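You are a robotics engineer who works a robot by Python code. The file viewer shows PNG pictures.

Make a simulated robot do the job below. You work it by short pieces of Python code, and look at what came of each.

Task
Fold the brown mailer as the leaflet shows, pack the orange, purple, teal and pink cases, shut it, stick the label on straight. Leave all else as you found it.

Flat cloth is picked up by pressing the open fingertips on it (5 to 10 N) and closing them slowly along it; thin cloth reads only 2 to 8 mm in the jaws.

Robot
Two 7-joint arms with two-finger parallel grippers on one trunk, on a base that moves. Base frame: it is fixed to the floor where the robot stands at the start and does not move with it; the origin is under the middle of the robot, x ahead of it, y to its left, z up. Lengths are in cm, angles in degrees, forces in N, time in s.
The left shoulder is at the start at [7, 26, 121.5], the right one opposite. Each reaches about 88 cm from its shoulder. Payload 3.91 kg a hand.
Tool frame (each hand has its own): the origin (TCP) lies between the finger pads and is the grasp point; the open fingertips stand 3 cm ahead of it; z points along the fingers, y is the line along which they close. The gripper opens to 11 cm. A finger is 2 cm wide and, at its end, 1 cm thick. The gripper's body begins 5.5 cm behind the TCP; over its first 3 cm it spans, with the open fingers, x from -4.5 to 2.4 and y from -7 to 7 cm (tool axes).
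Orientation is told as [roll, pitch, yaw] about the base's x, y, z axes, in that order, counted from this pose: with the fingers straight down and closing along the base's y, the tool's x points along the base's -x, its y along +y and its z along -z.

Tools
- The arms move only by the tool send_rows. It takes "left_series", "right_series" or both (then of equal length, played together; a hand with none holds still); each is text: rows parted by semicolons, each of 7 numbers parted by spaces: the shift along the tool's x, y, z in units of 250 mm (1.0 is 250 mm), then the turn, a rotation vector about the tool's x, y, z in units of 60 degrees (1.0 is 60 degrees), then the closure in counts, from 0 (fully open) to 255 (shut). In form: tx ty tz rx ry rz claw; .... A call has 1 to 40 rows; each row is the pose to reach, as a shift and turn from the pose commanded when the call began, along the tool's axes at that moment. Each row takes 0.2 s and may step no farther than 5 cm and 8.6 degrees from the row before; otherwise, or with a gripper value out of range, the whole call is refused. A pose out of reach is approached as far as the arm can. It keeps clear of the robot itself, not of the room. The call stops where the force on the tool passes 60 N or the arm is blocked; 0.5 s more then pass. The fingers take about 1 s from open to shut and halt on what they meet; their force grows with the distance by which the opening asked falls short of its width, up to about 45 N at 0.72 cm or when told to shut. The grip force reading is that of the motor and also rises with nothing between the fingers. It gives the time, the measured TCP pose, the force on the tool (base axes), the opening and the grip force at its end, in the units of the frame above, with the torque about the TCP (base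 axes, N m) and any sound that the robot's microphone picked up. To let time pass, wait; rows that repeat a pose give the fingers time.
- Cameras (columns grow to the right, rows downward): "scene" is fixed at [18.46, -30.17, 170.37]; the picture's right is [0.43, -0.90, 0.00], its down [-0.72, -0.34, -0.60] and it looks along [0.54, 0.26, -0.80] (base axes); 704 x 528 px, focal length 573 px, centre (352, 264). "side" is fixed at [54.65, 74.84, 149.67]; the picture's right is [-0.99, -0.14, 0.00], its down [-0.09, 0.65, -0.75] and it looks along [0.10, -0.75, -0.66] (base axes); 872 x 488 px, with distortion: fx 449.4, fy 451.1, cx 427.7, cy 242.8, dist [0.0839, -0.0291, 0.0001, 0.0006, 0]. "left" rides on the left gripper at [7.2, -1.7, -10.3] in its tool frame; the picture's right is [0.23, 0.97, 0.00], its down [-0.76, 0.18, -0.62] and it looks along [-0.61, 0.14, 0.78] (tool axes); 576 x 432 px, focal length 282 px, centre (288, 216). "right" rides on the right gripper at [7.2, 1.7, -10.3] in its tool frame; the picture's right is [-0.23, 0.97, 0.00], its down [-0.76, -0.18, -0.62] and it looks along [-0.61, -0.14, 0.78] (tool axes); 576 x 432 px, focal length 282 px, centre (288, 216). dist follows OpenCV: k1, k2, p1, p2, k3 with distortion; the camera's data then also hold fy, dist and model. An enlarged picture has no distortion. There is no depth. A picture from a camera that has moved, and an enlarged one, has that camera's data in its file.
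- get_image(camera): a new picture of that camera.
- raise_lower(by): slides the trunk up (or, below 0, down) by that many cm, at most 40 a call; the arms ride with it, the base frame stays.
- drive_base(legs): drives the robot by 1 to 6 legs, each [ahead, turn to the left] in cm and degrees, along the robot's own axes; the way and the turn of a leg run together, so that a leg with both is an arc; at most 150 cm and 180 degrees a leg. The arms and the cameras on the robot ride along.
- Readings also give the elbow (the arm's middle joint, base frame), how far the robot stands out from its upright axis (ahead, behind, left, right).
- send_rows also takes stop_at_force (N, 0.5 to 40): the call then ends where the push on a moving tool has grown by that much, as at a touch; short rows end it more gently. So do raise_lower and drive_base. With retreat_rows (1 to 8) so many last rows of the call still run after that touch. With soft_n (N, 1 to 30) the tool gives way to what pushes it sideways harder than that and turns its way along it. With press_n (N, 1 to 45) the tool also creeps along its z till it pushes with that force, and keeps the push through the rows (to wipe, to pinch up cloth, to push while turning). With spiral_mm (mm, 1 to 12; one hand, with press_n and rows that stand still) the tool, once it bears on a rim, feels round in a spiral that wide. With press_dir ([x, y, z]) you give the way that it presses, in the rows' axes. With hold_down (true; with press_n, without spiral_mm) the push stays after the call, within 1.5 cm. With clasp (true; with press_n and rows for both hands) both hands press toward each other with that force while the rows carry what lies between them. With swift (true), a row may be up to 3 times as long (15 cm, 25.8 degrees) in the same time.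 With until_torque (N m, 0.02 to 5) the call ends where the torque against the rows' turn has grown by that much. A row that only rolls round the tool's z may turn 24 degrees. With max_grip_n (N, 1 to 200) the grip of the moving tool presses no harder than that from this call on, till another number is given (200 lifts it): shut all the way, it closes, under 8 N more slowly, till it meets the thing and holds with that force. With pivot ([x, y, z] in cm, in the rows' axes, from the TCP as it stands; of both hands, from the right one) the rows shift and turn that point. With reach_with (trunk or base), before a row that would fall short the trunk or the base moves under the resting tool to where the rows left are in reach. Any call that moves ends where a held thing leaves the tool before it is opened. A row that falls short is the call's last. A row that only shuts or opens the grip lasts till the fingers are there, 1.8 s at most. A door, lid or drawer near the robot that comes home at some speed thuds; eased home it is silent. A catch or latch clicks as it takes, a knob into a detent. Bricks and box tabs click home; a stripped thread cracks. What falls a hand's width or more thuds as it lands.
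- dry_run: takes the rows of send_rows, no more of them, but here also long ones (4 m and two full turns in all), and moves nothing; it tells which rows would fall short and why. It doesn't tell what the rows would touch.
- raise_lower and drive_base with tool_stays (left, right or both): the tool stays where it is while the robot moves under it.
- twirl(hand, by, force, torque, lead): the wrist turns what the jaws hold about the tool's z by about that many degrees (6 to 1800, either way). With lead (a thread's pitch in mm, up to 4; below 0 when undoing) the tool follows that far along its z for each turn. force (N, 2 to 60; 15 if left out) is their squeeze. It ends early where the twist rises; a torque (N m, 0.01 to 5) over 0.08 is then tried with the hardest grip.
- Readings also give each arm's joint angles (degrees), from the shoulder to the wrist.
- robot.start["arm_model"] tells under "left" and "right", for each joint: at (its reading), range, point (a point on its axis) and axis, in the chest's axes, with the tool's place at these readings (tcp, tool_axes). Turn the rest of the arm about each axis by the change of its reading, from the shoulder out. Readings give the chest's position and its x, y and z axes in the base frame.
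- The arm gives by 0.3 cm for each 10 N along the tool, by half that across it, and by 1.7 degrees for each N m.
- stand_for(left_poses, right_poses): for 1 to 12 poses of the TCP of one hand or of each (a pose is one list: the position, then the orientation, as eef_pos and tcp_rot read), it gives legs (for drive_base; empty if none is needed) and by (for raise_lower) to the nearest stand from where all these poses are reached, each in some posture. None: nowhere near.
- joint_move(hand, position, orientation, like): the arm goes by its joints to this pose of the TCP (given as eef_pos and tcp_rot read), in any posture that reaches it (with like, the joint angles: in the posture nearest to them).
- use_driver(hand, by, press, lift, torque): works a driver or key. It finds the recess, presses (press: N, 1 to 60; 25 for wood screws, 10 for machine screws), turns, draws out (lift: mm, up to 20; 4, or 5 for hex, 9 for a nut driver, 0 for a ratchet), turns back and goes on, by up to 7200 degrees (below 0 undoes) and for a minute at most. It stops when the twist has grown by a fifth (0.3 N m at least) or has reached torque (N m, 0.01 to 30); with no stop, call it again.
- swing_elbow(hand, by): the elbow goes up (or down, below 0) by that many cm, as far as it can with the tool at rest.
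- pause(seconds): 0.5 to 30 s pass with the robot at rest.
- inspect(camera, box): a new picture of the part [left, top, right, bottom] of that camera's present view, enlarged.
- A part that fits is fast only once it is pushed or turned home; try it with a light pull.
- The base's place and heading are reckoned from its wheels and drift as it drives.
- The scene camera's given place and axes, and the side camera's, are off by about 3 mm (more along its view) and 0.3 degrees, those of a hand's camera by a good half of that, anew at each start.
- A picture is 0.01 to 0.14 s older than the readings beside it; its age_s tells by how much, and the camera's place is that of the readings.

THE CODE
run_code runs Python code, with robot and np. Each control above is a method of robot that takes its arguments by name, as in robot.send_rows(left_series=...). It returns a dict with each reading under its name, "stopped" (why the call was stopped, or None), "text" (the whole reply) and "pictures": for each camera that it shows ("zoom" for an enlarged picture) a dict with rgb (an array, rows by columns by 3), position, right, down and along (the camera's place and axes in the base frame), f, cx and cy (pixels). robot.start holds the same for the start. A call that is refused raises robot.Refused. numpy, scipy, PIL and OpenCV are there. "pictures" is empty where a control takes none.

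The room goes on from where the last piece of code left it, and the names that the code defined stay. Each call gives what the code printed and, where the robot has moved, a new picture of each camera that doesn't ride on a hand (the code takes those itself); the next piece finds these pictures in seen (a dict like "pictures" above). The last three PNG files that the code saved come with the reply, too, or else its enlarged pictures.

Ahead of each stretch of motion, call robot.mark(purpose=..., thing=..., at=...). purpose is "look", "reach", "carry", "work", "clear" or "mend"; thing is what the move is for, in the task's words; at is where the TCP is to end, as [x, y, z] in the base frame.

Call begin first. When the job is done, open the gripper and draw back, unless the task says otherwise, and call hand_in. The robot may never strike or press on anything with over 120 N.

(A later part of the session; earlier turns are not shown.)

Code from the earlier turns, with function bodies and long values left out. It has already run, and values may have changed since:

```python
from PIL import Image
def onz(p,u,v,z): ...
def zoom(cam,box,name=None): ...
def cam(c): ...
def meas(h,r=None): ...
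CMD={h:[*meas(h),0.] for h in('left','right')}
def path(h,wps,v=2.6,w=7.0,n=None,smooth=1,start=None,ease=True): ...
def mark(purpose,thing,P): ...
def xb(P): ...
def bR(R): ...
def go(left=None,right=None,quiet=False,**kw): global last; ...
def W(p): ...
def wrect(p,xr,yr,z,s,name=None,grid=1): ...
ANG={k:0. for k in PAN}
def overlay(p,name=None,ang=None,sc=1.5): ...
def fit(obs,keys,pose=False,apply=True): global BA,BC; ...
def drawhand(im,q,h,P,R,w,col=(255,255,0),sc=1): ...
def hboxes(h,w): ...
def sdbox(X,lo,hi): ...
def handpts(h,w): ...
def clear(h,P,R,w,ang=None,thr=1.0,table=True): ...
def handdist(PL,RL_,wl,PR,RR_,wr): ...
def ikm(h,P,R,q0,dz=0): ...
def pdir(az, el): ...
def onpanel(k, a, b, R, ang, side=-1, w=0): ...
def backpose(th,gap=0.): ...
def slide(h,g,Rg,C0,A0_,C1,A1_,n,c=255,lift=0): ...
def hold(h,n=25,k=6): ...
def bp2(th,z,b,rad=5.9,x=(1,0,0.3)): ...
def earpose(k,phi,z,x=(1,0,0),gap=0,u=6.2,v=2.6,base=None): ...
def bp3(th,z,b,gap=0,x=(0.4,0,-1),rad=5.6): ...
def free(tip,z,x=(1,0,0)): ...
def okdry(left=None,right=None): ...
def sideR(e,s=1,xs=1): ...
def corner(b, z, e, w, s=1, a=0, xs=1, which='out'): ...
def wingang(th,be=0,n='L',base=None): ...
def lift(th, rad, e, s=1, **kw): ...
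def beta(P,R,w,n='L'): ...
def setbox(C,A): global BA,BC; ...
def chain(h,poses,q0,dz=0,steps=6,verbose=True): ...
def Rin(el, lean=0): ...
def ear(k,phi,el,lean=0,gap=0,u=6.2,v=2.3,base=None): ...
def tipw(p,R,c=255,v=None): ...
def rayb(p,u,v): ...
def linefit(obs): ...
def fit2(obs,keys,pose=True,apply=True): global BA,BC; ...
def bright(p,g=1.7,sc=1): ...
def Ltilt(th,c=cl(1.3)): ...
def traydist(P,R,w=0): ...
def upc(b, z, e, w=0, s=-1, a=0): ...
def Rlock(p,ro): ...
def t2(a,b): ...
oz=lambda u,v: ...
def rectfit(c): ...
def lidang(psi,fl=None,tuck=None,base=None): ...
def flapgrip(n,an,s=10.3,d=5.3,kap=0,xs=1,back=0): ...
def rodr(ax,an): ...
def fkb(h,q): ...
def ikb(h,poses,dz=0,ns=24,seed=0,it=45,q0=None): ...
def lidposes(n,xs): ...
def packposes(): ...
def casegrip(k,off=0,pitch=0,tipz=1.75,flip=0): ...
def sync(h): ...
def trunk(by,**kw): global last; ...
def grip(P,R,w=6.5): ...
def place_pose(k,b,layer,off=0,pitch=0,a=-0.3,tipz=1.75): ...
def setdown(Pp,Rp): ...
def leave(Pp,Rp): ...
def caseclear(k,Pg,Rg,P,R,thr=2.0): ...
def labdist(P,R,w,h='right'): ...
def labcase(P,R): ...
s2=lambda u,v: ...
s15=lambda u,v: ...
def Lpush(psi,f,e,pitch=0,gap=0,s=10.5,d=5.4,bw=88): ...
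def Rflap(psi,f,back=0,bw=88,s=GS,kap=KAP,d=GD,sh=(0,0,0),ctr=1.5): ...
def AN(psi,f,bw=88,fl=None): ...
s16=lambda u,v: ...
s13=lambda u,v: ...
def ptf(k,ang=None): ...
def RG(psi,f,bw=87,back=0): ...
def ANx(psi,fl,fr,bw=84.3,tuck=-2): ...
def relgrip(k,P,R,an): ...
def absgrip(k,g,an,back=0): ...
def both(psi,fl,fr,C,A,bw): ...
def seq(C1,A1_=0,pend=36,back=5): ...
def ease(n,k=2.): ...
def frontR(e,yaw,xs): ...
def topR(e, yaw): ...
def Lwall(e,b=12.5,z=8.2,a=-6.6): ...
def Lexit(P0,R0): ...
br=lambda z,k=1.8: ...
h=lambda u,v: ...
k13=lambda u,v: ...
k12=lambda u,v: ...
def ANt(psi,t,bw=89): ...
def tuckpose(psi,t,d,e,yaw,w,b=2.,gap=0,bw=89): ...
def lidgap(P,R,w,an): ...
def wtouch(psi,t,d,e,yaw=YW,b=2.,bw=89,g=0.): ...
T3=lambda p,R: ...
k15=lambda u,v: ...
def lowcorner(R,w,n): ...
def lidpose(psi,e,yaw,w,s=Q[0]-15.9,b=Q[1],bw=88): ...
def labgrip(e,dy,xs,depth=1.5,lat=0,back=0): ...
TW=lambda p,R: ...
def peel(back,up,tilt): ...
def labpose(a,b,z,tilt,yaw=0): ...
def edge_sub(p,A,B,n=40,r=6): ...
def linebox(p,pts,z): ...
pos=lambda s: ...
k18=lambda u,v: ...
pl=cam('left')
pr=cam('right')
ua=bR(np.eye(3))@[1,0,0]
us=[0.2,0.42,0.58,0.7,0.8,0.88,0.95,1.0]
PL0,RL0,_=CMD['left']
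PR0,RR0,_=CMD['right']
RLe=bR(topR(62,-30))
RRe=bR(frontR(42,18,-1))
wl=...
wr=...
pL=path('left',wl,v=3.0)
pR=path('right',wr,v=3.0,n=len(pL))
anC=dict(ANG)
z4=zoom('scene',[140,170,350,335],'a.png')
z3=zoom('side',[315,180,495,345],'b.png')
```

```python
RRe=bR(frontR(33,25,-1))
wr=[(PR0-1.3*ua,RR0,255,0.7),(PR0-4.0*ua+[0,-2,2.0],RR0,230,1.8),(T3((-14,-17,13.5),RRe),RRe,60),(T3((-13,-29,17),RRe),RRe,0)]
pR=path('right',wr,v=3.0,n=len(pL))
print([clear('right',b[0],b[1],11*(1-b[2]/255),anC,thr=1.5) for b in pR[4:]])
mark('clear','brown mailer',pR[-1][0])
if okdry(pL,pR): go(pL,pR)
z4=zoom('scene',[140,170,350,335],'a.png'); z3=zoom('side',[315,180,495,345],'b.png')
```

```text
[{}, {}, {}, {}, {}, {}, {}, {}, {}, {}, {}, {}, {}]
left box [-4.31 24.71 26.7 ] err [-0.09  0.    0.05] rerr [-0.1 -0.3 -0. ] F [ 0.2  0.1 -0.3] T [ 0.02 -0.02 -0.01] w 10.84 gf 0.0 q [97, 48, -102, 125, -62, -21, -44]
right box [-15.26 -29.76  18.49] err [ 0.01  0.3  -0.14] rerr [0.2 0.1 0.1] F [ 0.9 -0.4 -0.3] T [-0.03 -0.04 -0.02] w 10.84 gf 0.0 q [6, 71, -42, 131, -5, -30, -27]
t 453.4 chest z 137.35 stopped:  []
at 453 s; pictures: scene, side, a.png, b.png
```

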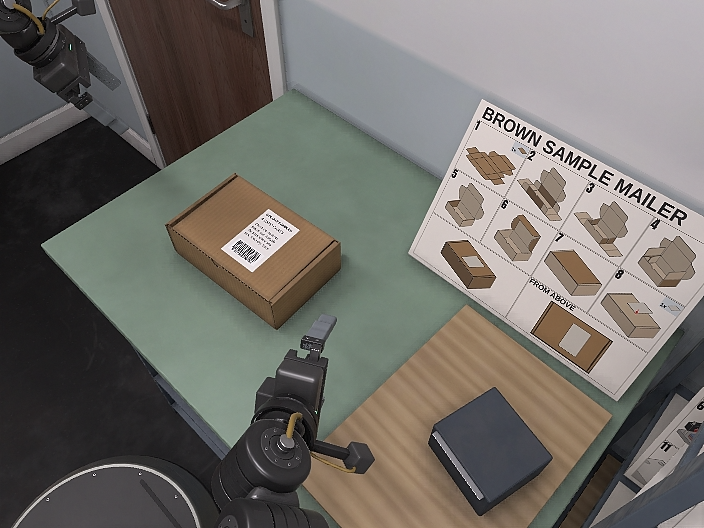

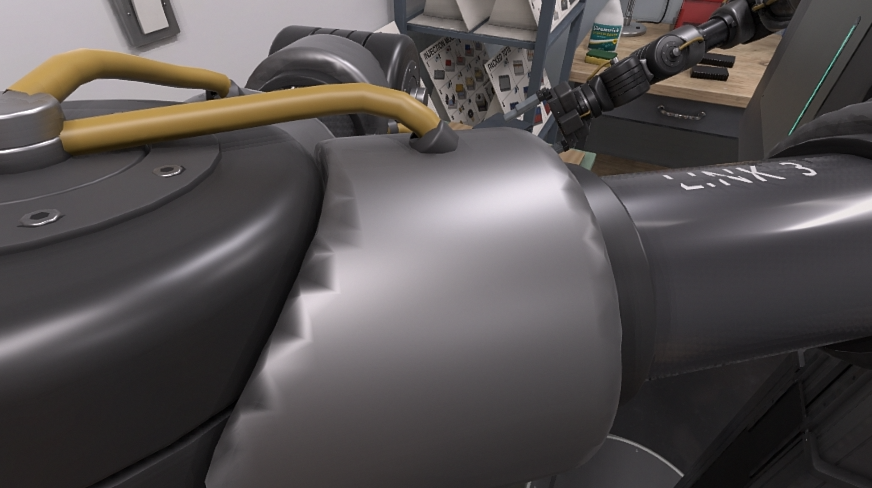

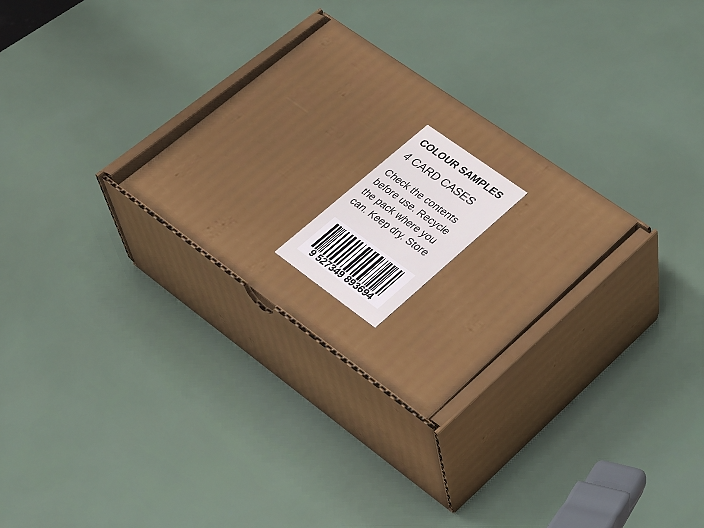

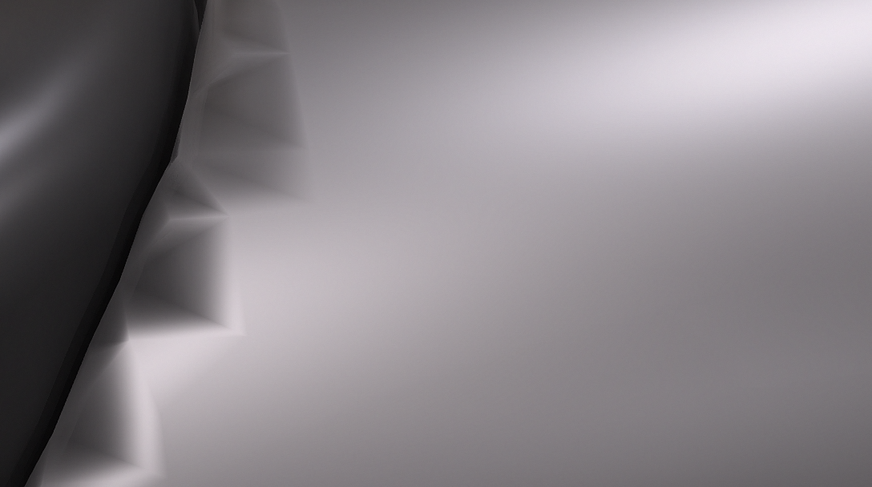

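```python
r=robot.pause(seconds=5)
z5=zoom('scene',[140,170,350,335])
print('mean picture change',np.abs(np.asarray(z5['rgb'],float)-np.asarray(z4['rgb'],float)).mean().round(2))
def L3(p,pts,z):
    X=np.array([onz(W(p),u,v,z(s))[:2] for (u,v),s in zip(pts,np.linspace(0,1,len(pts)))]); c=X.mean(0); d=np.linalg.svd(X-c)[2][0]; return c,round((np.degrees(np.arctan2(d[1],d[0]))+45)%90-45,2)
g=np.asarray(z5['rgb'],np.float32); zz=dict(z5); zz['rgb']=np.repeat((g[...,0]-g[...,1])[...,None],3,2)
E={'label far':L3(z5,edge_sub(z5,(433,128),(523,190),r=4),lambda s:8.06),'label near':L3(z5,edge_sub(z5,(279,255),(372,324),r=4),lambda s:7.7),
'label left':L3(z5,edge_sub(z5,(280,248),(424,128),r=4),lambda s:7.7+.36*s),'label right':L3(z5,edge_sub(z5,(380,323),(523,197),r=4),lambda s:7.7+.36*s),
'lid back':L3(z5,edge_sub(zz,(340,22),(630,215),r=5),lambda s:8.15),'lid left':L3(z5,edge_sub(z5,(125,180),(322,24),r=3),lambda s:7.62+.5*s)}
for k_,v in E.items(): print(k_,xb(np.r_[v[0],0])[:2].round(2),v[1])
ps=cam('scene'); s0=robot.start['pictures']['scene']
Image.fromarray(np.hstack([s0['rgb'],ps['rgb']]).astype(np.uint8)).save('a.png')
wrect(z5,(-8,16),(-18,16),8.0,30,'b.png')
```

```text
mean picture change 0.86
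label far [ 5.9  -2.22] 3.16
label near [-5.52 -2.17] 3.22
label left [0.17 1.73] 3.14
label right [ 0.09 -5.91] 3.13
lid back [ 8.27 -0.35] 3.53
lid left [-0.08 11.76] 3.42
at 458 s; pictures: scene, side, a.png, b.png
```

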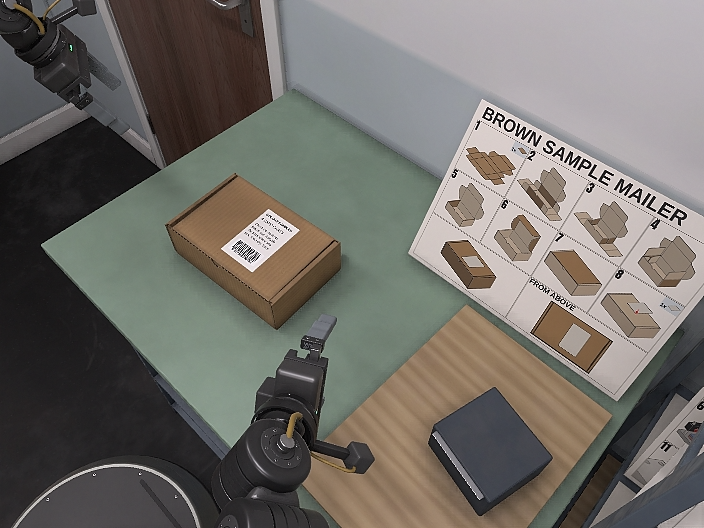

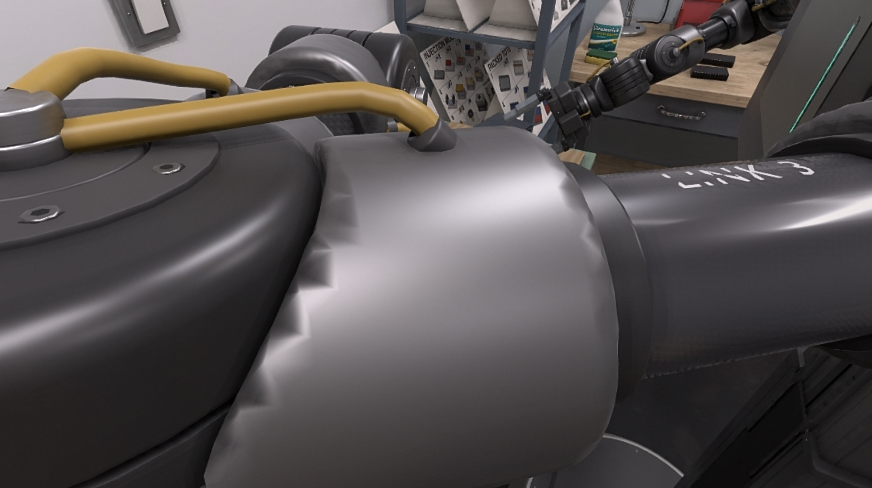

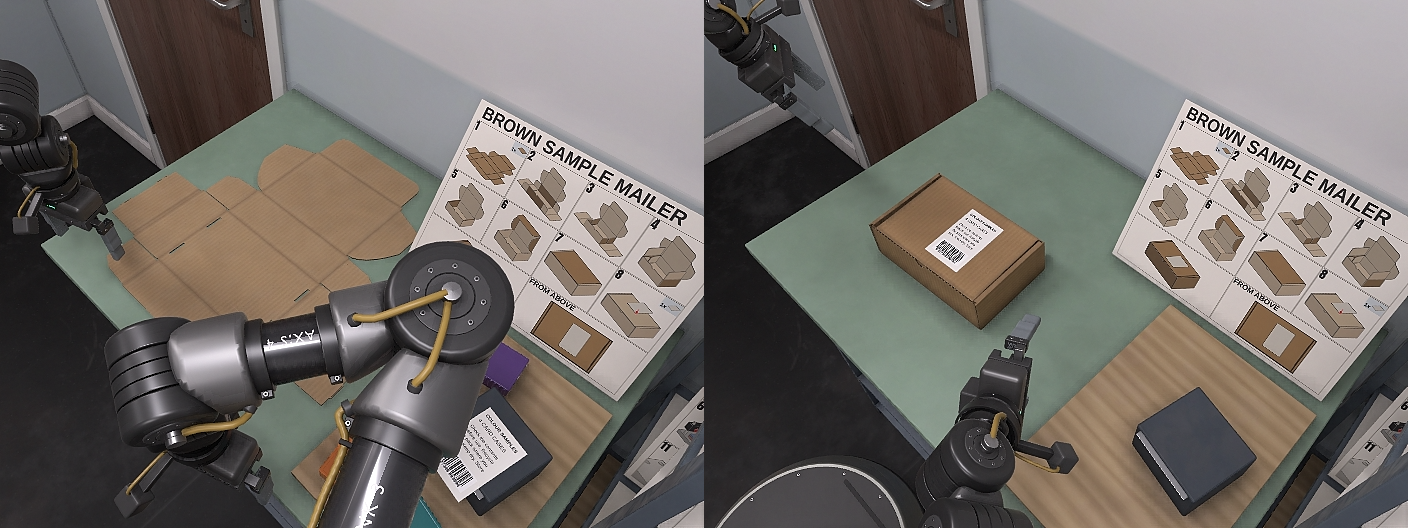

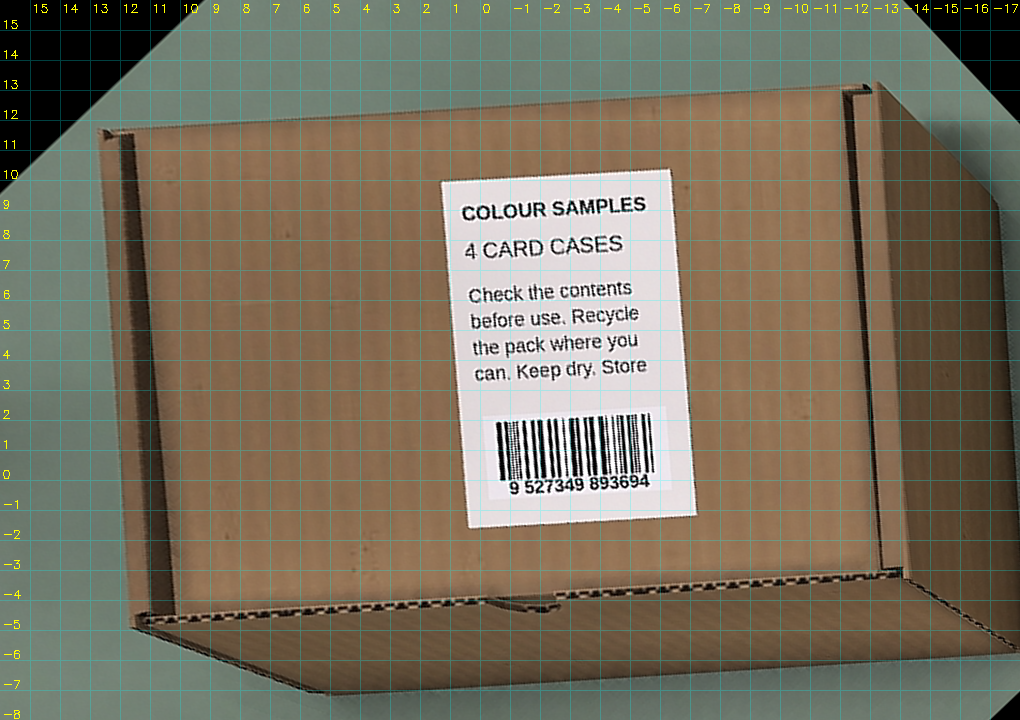

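Request:
hand_in()

```text
Handed in.
```

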